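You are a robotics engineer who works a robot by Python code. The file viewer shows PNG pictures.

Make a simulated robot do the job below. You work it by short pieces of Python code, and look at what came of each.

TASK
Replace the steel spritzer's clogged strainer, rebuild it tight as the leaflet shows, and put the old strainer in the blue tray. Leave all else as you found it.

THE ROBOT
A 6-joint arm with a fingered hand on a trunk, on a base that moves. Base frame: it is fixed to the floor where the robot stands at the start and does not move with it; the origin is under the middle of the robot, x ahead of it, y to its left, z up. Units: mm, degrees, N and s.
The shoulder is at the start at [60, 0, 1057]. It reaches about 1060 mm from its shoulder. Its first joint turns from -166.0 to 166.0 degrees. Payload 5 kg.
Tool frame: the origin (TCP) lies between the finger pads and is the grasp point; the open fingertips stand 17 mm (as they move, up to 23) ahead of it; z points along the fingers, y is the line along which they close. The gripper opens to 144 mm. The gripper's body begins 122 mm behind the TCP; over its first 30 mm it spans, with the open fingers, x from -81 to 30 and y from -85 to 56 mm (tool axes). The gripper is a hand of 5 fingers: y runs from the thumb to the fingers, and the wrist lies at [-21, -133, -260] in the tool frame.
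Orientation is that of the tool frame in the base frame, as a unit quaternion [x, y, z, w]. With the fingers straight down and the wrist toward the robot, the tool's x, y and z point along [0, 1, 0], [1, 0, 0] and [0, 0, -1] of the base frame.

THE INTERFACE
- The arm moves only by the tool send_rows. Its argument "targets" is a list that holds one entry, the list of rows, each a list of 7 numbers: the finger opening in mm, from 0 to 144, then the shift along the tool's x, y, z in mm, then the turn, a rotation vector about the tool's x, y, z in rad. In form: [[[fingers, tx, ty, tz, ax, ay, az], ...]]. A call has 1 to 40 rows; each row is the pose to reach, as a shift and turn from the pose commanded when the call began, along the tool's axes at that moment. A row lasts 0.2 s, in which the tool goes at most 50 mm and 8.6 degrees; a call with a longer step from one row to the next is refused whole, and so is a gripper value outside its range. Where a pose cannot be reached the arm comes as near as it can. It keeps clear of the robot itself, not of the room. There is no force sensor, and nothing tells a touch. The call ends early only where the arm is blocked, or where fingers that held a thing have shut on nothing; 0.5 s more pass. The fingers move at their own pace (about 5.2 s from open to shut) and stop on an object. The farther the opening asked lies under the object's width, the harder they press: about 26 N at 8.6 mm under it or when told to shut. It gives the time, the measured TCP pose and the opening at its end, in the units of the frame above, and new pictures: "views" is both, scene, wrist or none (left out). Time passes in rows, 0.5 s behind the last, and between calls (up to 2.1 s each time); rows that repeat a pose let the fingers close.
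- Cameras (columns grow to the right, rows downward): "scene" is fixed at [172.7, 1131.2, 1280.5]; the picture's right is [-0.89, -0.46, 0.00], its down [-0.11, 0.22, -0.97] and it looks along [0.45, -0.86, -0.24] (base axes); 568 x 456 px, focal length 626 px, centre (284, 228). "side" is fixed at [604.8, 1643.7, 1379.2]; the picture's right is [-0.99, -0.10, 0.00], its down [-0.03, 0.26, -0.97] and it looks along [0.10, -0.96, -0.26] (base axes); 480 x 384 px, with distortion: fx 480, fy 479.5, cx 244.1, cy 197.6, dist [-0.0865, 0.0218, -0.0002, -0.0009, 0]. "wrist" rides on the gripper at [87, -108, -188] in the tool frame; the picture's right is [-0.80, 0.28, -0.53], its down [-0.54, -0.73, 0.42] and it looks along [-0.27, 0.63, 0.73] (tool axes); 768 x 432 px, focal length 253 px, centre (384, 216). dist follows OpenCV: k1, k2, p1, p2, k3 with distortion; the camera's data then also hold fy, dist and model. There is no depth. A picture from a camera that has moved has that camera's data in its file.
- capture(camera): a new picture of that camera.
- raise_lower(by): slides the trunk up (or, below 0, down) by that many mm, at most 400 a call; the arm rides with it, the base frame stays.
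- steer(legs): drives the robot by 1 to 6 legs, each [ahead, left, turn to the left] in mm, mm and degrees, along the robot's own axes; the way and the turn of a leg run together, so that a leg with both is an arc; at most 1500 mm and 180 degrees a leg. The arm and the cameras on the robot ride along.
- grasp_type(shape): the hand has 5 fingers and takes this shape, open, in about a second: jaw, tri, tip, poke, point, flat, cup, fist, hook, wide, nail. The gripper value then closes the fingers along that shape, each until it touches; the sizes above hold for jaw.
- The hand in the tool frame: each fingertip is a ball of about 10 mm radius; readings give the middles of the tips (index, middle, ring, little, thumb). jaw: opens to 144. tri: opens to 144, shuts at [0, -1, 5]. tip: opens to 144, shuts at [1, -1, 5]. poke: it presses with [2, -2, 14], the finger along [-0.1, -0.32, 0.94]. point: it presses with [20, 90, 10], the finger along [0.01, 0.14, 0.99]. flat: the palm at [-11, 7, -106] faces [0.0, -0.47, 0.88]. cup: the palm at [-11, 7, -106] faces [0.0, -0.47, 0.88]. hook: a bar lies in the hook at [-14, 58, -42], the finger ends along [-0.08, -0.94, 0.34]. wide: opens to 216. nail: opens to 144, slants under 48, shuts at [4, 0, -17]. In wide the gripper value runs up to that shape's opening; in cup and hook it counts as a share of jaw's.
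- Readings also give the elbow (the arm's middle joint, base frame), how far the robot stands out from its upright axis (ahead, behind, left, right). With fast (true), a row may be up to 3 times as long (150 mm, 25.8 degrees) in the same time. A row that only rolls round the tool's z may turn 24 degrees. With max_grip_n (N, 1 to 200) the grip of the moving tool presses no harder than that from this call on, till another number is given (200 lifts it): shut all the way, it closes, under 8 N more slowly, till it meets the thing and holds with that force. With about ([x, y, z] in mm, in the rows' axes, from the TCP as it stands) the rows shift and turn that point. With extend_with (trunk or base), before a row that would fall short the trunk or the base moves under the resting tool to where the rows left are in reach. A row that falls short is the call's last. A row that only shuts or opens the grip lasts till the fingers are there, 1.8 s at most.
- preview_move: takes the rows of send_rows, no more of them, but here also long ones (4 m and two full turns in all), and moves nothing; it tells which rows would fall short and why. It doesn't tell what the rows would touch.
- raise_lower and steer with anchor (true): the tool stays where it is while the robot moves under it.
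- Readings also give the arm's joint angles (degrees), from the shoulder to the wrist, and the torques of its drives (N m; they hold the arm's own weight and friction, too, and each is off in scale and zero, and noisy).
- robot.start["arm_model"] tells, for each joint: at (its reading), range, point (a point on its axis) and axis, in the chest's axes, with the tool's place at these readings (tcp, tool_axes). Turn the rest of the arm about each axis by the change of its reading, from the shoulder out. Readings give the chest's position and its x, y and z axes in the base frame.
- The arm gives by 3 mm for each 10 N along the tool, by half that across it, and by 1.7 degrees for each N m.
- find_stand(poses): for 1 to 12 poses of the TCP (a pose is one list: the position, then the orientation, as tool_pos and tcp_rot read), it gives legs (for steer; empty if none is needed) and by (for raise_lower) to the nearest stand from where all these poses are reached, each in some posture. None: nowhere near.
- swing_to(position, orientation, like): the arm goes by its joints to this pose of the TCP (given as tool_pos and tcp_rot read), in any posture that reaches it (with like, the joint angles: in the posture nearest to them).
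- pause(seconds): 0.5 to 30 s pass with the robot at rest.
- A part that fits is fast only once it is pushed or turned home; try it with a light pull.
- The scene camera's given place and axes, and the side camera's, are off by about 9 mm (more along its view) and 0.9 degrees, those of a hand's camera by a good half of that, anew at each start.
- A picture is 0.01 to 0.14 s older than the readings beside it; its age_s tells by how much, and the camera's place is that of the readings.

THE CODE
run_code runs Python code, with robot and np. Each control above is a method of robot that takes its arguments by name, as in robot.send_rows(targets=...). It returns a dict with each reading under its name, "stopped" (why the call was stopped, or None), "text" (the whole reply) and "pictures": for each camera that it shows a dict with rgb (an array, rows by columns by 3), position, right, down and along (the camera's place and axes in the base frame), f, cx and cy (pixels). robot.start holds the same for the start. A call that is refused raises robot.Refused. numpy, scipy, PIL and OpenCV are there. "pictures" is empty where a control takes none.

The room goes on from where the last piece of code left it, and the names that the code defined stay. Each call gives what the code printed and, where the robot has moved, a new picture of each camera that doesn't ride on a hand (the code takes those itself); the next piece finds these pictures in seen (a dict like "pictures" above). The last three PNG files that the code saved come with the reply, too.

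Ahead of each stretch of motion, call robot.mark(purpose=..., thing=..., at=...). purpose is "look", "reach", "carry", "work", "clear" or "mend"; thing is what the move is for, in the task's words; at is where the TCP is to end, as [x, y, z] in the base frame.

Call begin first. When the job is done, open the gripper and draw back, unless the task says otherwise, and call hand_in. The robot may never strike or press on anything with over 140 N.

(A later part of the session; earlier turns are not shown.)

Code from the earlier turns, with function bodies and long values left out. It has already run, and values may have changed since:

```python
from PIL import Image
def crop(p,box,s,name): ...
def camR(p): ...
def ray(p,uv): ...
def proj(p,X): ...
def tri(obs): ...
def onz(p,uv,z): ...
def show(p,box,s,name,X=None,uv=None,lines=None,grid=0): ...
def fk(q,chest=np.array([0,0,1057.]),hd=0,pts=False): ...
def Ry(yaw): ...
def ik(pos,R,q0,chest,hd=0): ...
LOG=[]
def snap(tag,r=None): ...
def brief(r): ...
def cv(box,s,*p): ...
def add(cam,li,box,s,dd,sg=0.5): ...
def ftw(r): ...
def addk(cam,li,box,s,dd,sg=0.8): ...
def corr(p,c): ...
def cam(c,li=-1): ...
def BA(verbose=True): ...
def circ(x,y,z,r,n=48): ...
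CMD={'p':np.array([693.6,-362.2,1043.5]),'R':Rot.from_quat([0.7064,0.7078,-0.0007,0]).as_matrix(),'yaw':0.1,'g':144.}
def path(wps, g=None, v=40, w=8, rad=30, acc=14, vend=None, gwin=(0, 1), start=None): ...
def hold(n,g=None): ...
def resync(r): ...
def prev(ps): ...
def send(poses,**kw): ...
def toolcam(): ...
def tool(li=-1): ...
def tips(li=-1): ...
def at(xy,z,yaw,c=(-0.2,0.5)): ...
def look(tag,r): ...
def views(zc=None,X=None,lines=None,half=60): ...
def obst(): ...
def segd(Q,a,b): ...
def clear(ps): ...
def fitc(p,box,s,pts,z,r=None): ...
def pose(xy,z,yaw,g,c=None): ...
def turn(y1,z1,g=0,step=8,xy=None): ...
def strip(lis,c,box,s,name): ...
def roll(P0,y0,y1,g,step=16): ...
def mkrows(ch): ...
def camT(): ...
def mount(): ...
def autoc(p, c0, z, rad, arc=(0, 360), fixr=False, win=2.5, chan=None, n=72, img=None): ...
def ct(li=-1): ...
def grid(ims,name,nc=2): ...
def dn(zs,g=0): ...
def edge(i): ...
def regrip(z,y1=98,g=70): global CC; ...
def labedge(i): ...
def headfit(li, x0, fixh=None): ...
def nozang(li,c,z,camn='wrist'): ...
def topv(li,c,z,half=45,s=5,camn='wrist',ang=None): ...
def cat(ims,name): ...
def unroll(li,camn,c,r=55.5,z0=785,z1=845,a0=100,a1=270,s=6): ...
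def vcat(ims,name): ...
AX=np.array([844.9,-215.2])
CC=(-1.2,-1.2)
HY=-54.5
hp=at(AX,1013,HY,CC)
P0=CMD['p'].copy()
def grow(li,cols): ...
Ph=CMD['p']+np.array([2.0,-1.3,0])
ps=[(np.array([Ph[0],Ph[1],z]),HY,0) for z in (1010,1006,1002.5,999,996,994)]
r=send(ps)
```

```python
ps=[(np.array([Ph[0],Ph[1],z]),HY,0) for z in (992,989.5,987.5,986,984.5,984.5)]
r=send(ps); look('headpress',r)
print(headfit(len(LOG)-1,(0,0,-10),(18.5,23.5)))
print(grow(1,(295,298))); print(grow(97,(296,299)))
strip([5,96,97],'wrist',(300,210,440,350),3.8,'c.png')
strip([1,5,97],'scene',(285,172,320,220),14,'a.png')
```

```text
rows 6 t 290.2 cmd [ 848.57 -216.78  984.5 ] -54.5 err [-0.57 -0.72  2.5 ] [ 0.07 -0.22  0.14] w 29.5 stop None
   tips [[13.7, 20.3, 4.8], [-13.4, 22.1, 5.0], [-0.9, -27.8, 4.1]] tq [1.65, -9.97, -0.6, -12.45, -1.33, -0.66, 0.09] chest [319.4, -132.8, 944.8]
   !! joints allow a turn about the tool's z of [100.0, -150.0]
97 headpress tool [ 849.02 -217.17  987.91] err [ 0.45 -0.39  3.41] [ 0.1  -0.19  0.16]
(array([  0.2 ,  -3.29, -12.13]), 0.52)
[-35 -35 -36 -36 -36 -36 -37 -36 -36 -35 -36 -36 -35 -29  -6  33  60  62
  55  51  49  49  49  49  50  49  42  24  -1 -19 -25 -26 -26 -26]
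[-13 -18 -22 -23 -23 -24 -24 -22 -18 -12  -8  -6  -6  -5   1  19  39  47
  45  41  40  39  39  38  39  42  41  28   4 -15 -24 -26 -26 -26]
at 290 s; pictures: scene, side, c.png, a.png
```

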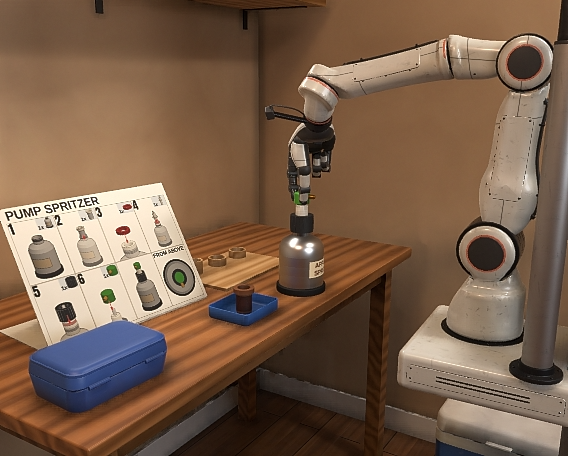

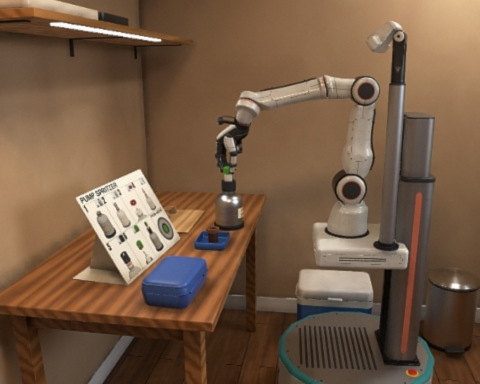

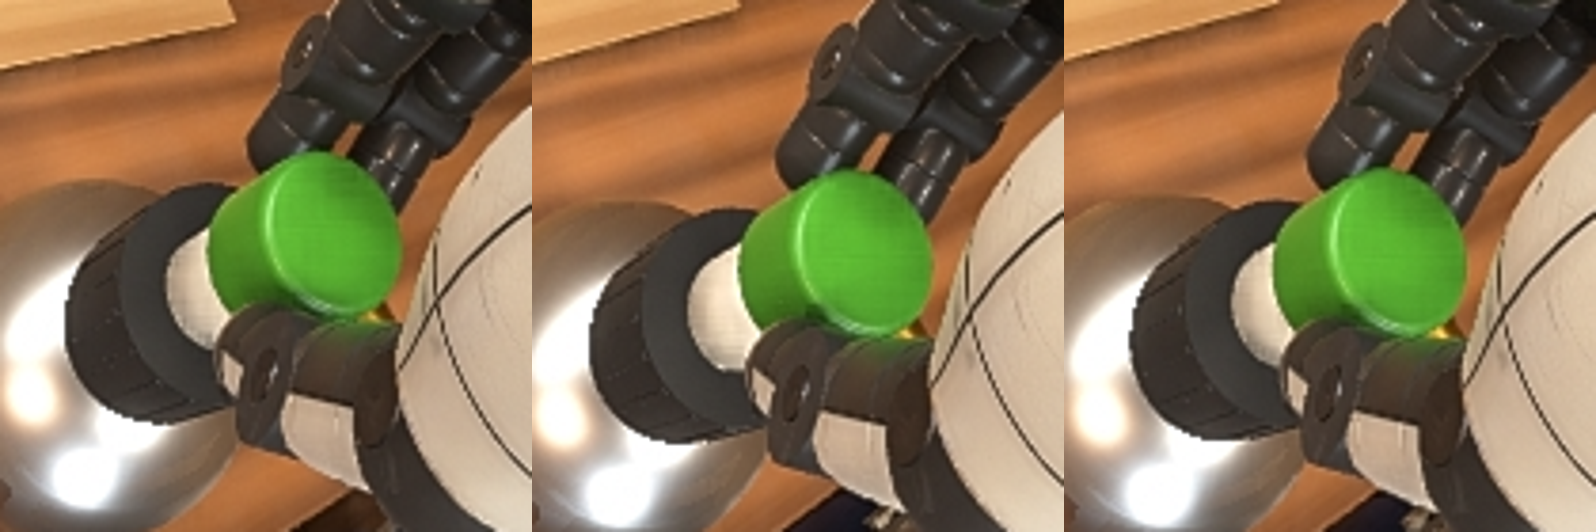

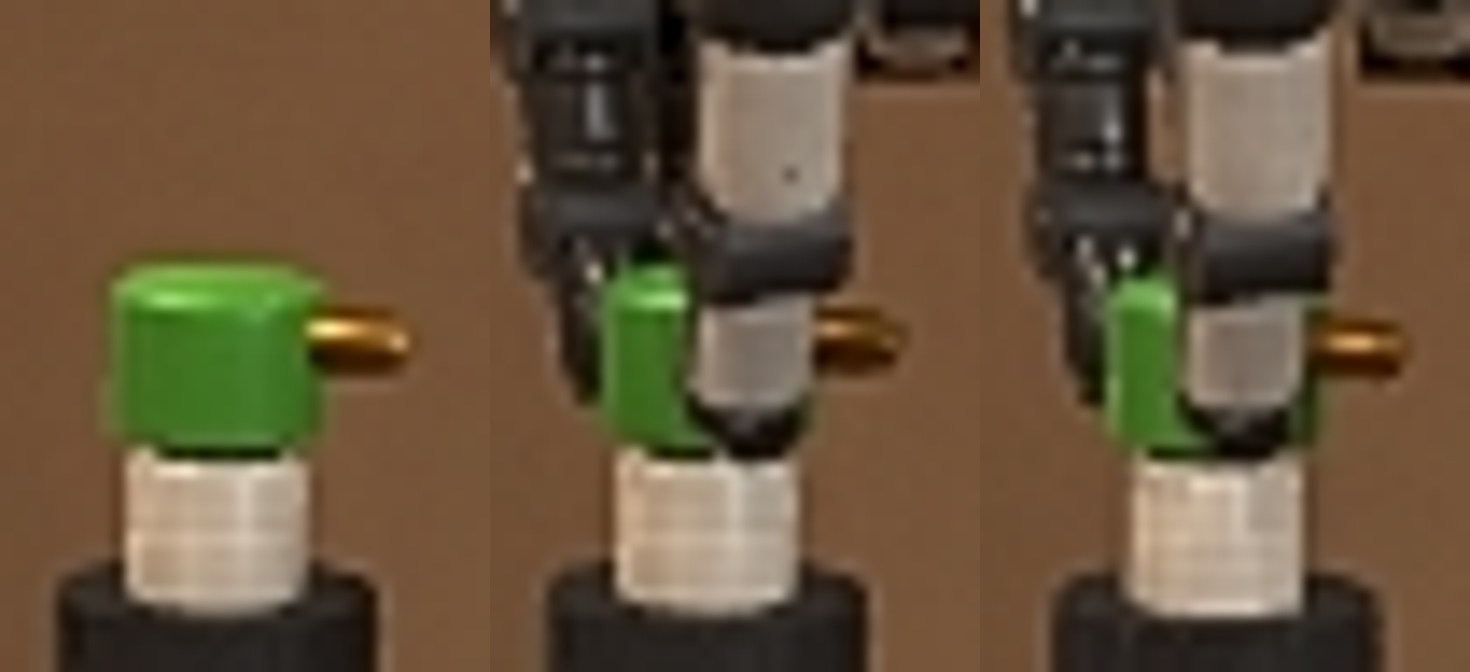

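```python
ps=[(np.array([Ph[0],Ph[1],z]),HY,0) for z in (983.3,982.3,982.3,984.5,987,989,990.0)]
r=send(ps); look('headpull2',r)
for li,zt,zh in ((5,988.5,-9.0),(96,988.5,-9.0),(97,988.5,-9.0),(98,988.5,-9.0)):
    p=ct(li); zc=zt-943
    b=autoc(p,(0,-1),zh+24,18.5,arc=(-50,30),fixr=True,win=3); a=autoc(p,(0,-1),zh,18.5,arc=(60,215),fixr=True,win=3)
    c=autoc(p,(1,-2),zc,15.5,arc=(-110,20),fixr=True,win=4); d=autoc(p,(1,-2),zc+43,28.8,arc=(-130,30),fixr=True,win=4)
    u=np.array([87,-108])/138.7
    print(li,np.round(b[0],2),'along',round((b[0]-c[0])@u,2),round((b[0]-d[0])@u,2),round((a[0]-d[0])@u,2))
print(grow(97,(296,299))); print(grow(98,(296,299)))
strip([5,97,98],'wrist',(300,210,440,350),3.8,'c.png')
strip([1,97,98],'scene',(285,172,320,220),14,'a.png')
```

```text
rows 7 t 292.0 cmd [ 848.57 -216.78  990.  ] -54.5 err [-0.07  0.08 -2.1 ] [ 0.14 -0.07  0.14] w 28.4 stop None
   tips [[12.2, 19.8, 5.3], [-13.1, 23.1, 5.3], [-0.9, -27.8, 4.1]] tq [1.13, -16.49, -0.43, -19.47, -2.22, -1.7, 0.33] chest [319.9, -133.0, 944.7]
   !! joints allow a turn about the tool's z of [100.0, -150.0]
98 headpull2 tool [ 846.24 -217.34  988.66] err [-2.34 -0.56 -1.34] [0.14 0.02 0.03]
5 [0.73 1.47] along 0.16 -5.02 -6.26
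96 [-0.67 -2.47] along -2.81 -0.05 -0.65
97 [-1.07 -1.98] along 0.16 1.85 1.19
98 [-0.55 -2.47] along 0.65 2.54 2.1
[-13 -18 -22 -23 -23 -24 -24 -22 -18 -12  -8  -6  -6  -5   1  19  39  47
  45  41  40  39  39  38  39  42  41  28   4 -15 -24 -26 -26 -26]
[-12 -15 -17 -17 -18 -19 -21 -19 -15  -9  -7  -7  -8  -7   0  20  43  52
  47  41  39  37  36  36  38  40  41  30   7 -13 -22 -25 -25 -26]
at 292 s; pictures: scene, side, c.png, a.png
```

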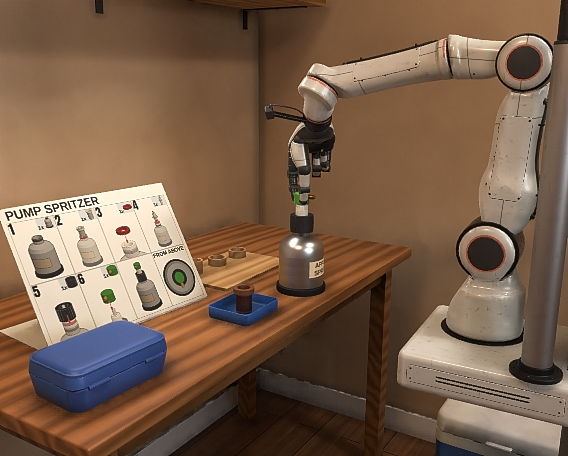

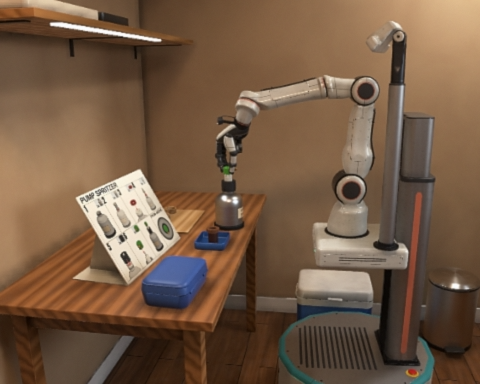

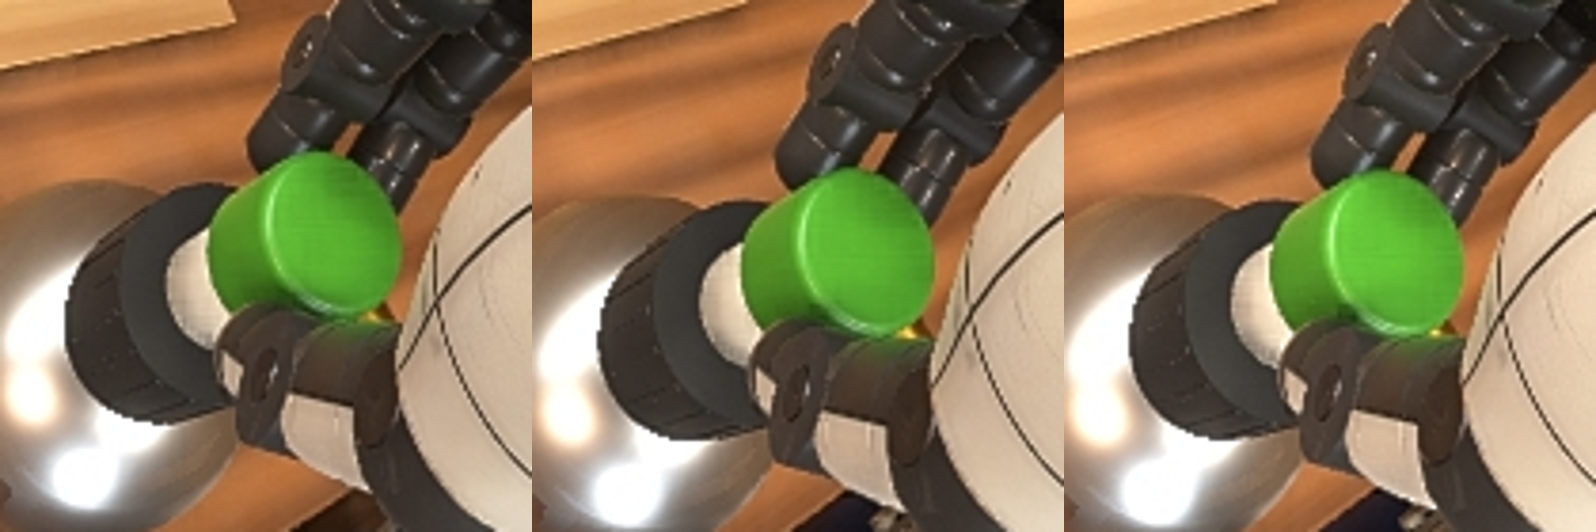

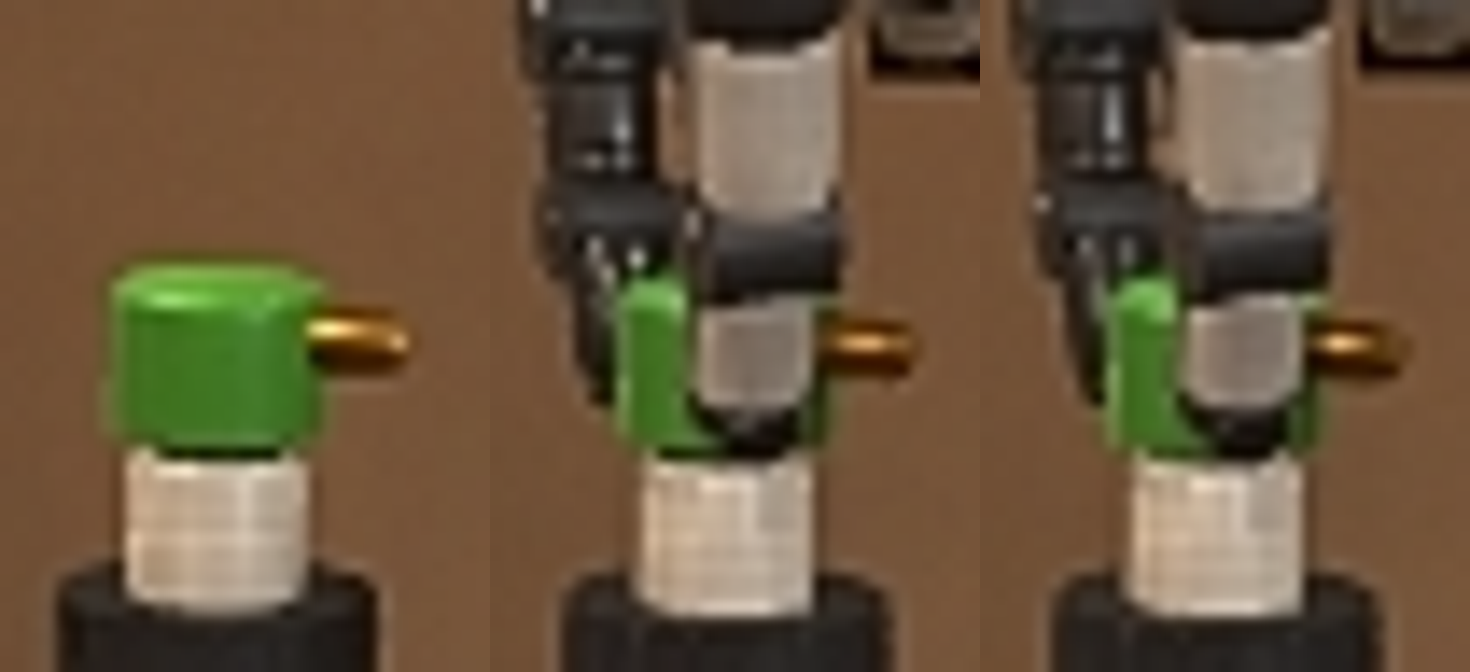

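```python
Pn=np.array([Ph[0],Ph[1],987.6])
END=(745,-235,1090)
ps=path([(Pn[0],Pn[1],1000,HY,16),(Pn[0],Pn[1],1060,HY),(*END,HY)],g=64,rad=[5,25],start=(*Pn,HY,64))
ps=[(q[0],q[1],64 if k<3 else 100) for k,q in enumerate(ps)]
ps=[(Pn,HY,0),(Pn,HY,0),(Pn,HY,64),(Pn,HY,64)]+ps
print(prev(ps)['text'][:100]); clear(ps)
robot.mark(purpose='clear',thing='green head',at=list(END))
r=send(ps); look('end',r); print(labedge(-1))
show(LOG[-1]['wrist'],(0,0,768,432),1.8,'c.png')
strip([1,99],'scene',(200,180,335,325),5.5,'a.png')
cat([topv(99,(846,-216),989,half=70,s=4,ang=[184]),unroll(99,'wrist',(845.5,-215.5))],'b.png')
```

```text
every row is in reach
fingertips at the last pose, as now bent (base frame): [[766.0, -245.0, 1085.0
n 12 min q6 71 {('palm', 'bottle'): (59, 3), ('ring', 'bottle'): (45, 3), ('thumb', 'bottle'): (10, 3)}
rows 12 t 296.1 cmd [ 745. -235. 1090.] -54.5 err [ 0.7 -1.3 -0.6] [-0.07 -0.14  0.03] w 100.0 stop None
   tips [[12.4, 60.6, 6.8], [-11.7, 59.8, 5.8], [-0.2, -62.1, 3.2]] tq [0.38, -6.46, -0.43, -17.18, -1.93, -1.63, 0.1] chest [319.3, -132.9, 944.8]
   !! joints allow a turn about the tool's z of [80.0, 0.0]
99 end tool [ 744.67 -235.56 1089.6 ] err [-0.33 -0.56 -0.4 ] [-0.05 -0.12 -0.02]
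(np.float64(309.33), np.float64(301.01), np.float64(8.32))
at 296 s; pictures: scene, side, c.png, a.png, b.png
```

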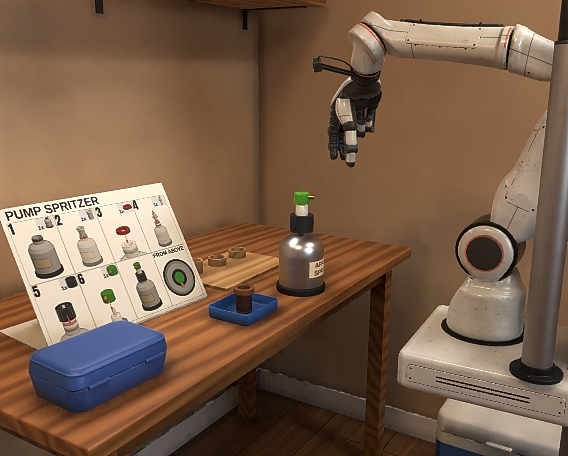

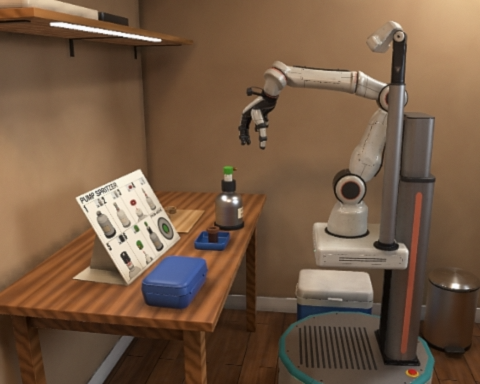

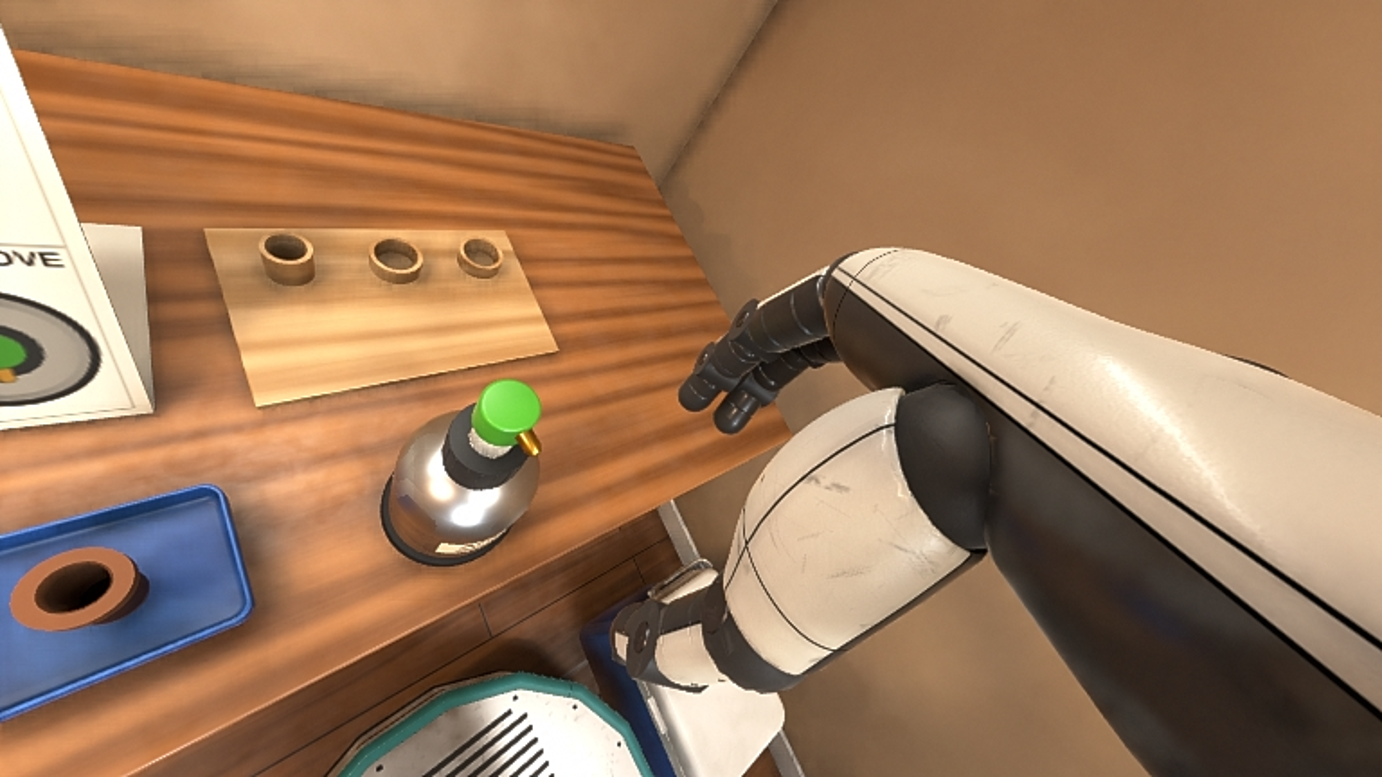

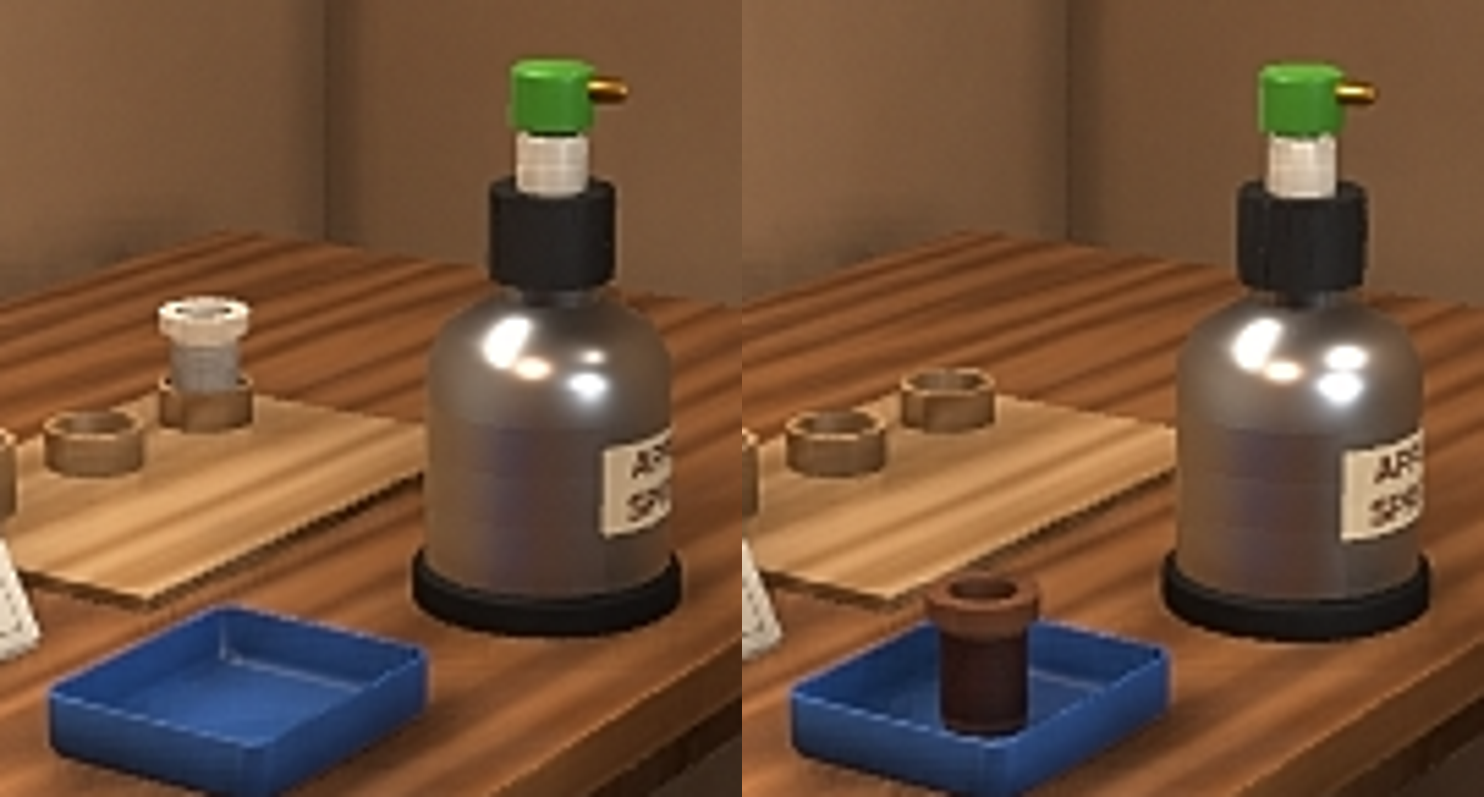

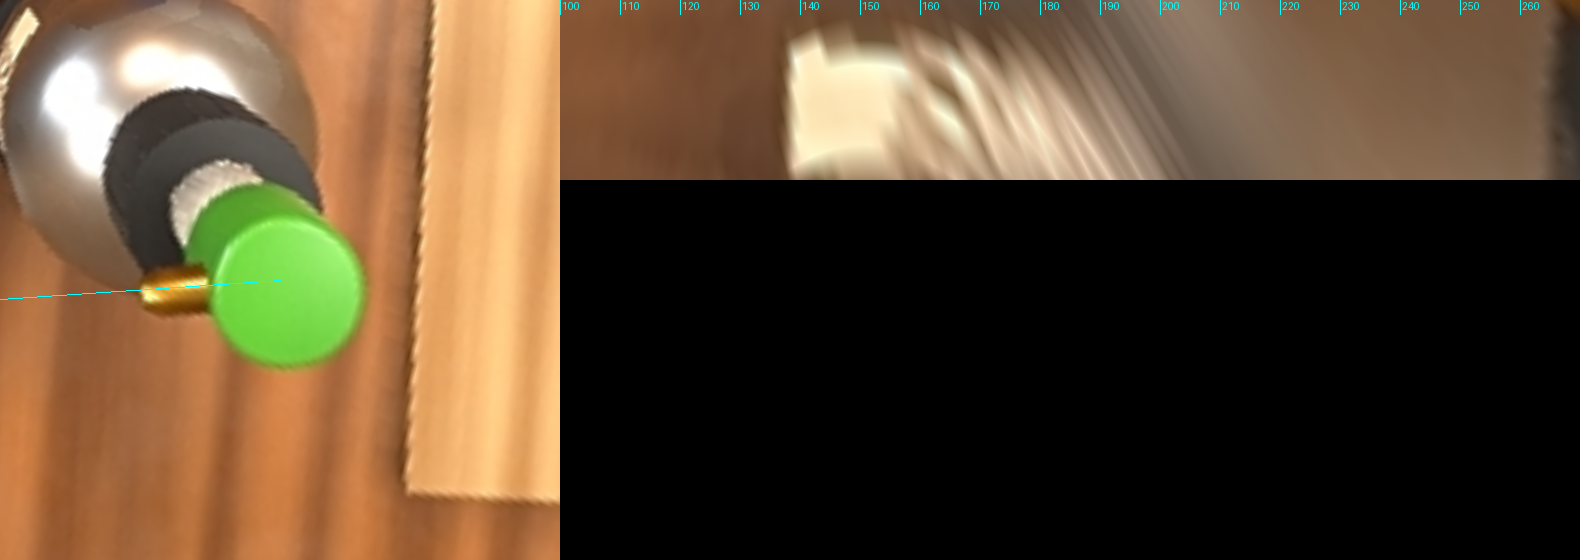

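```python
for c,n in (('scene','a.png'),('side','b.png')):
    A=LOG[0][c]['rgb'].astype(float);B=LOG[-1][c]['rgb'].astype(float)
    cat([Image.fromarray(x.astype(np.uint8)) for x in (A,B,np.clip(np.abs(A-B)*4,0,255))],n)
```

```text
at 296 s; pictures: a.png, b.png
```

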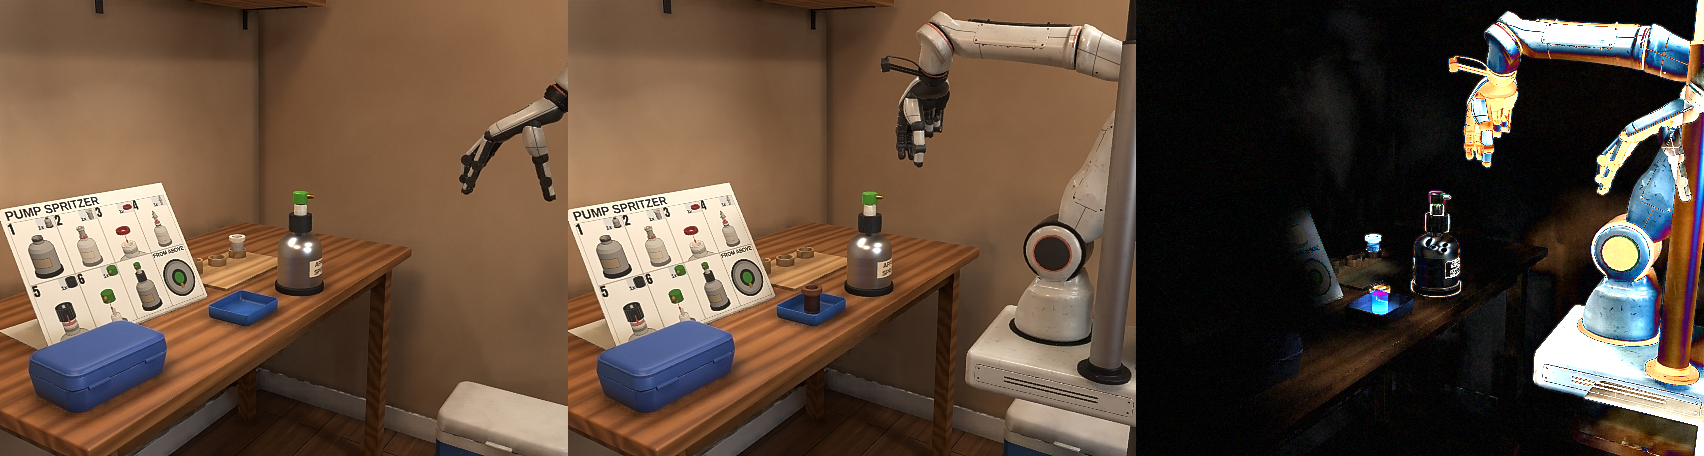

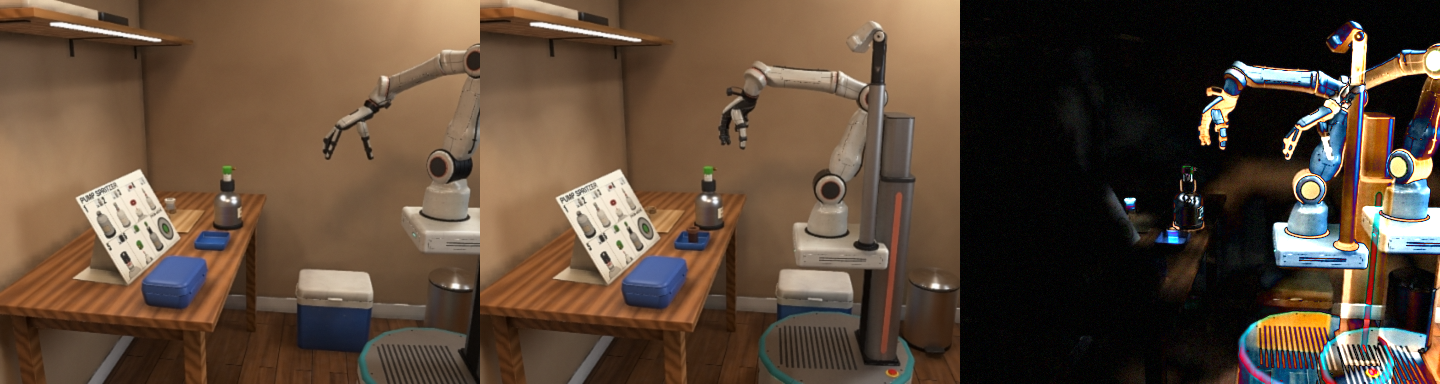

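Request:
hand_in()

```text
Handed in.
```

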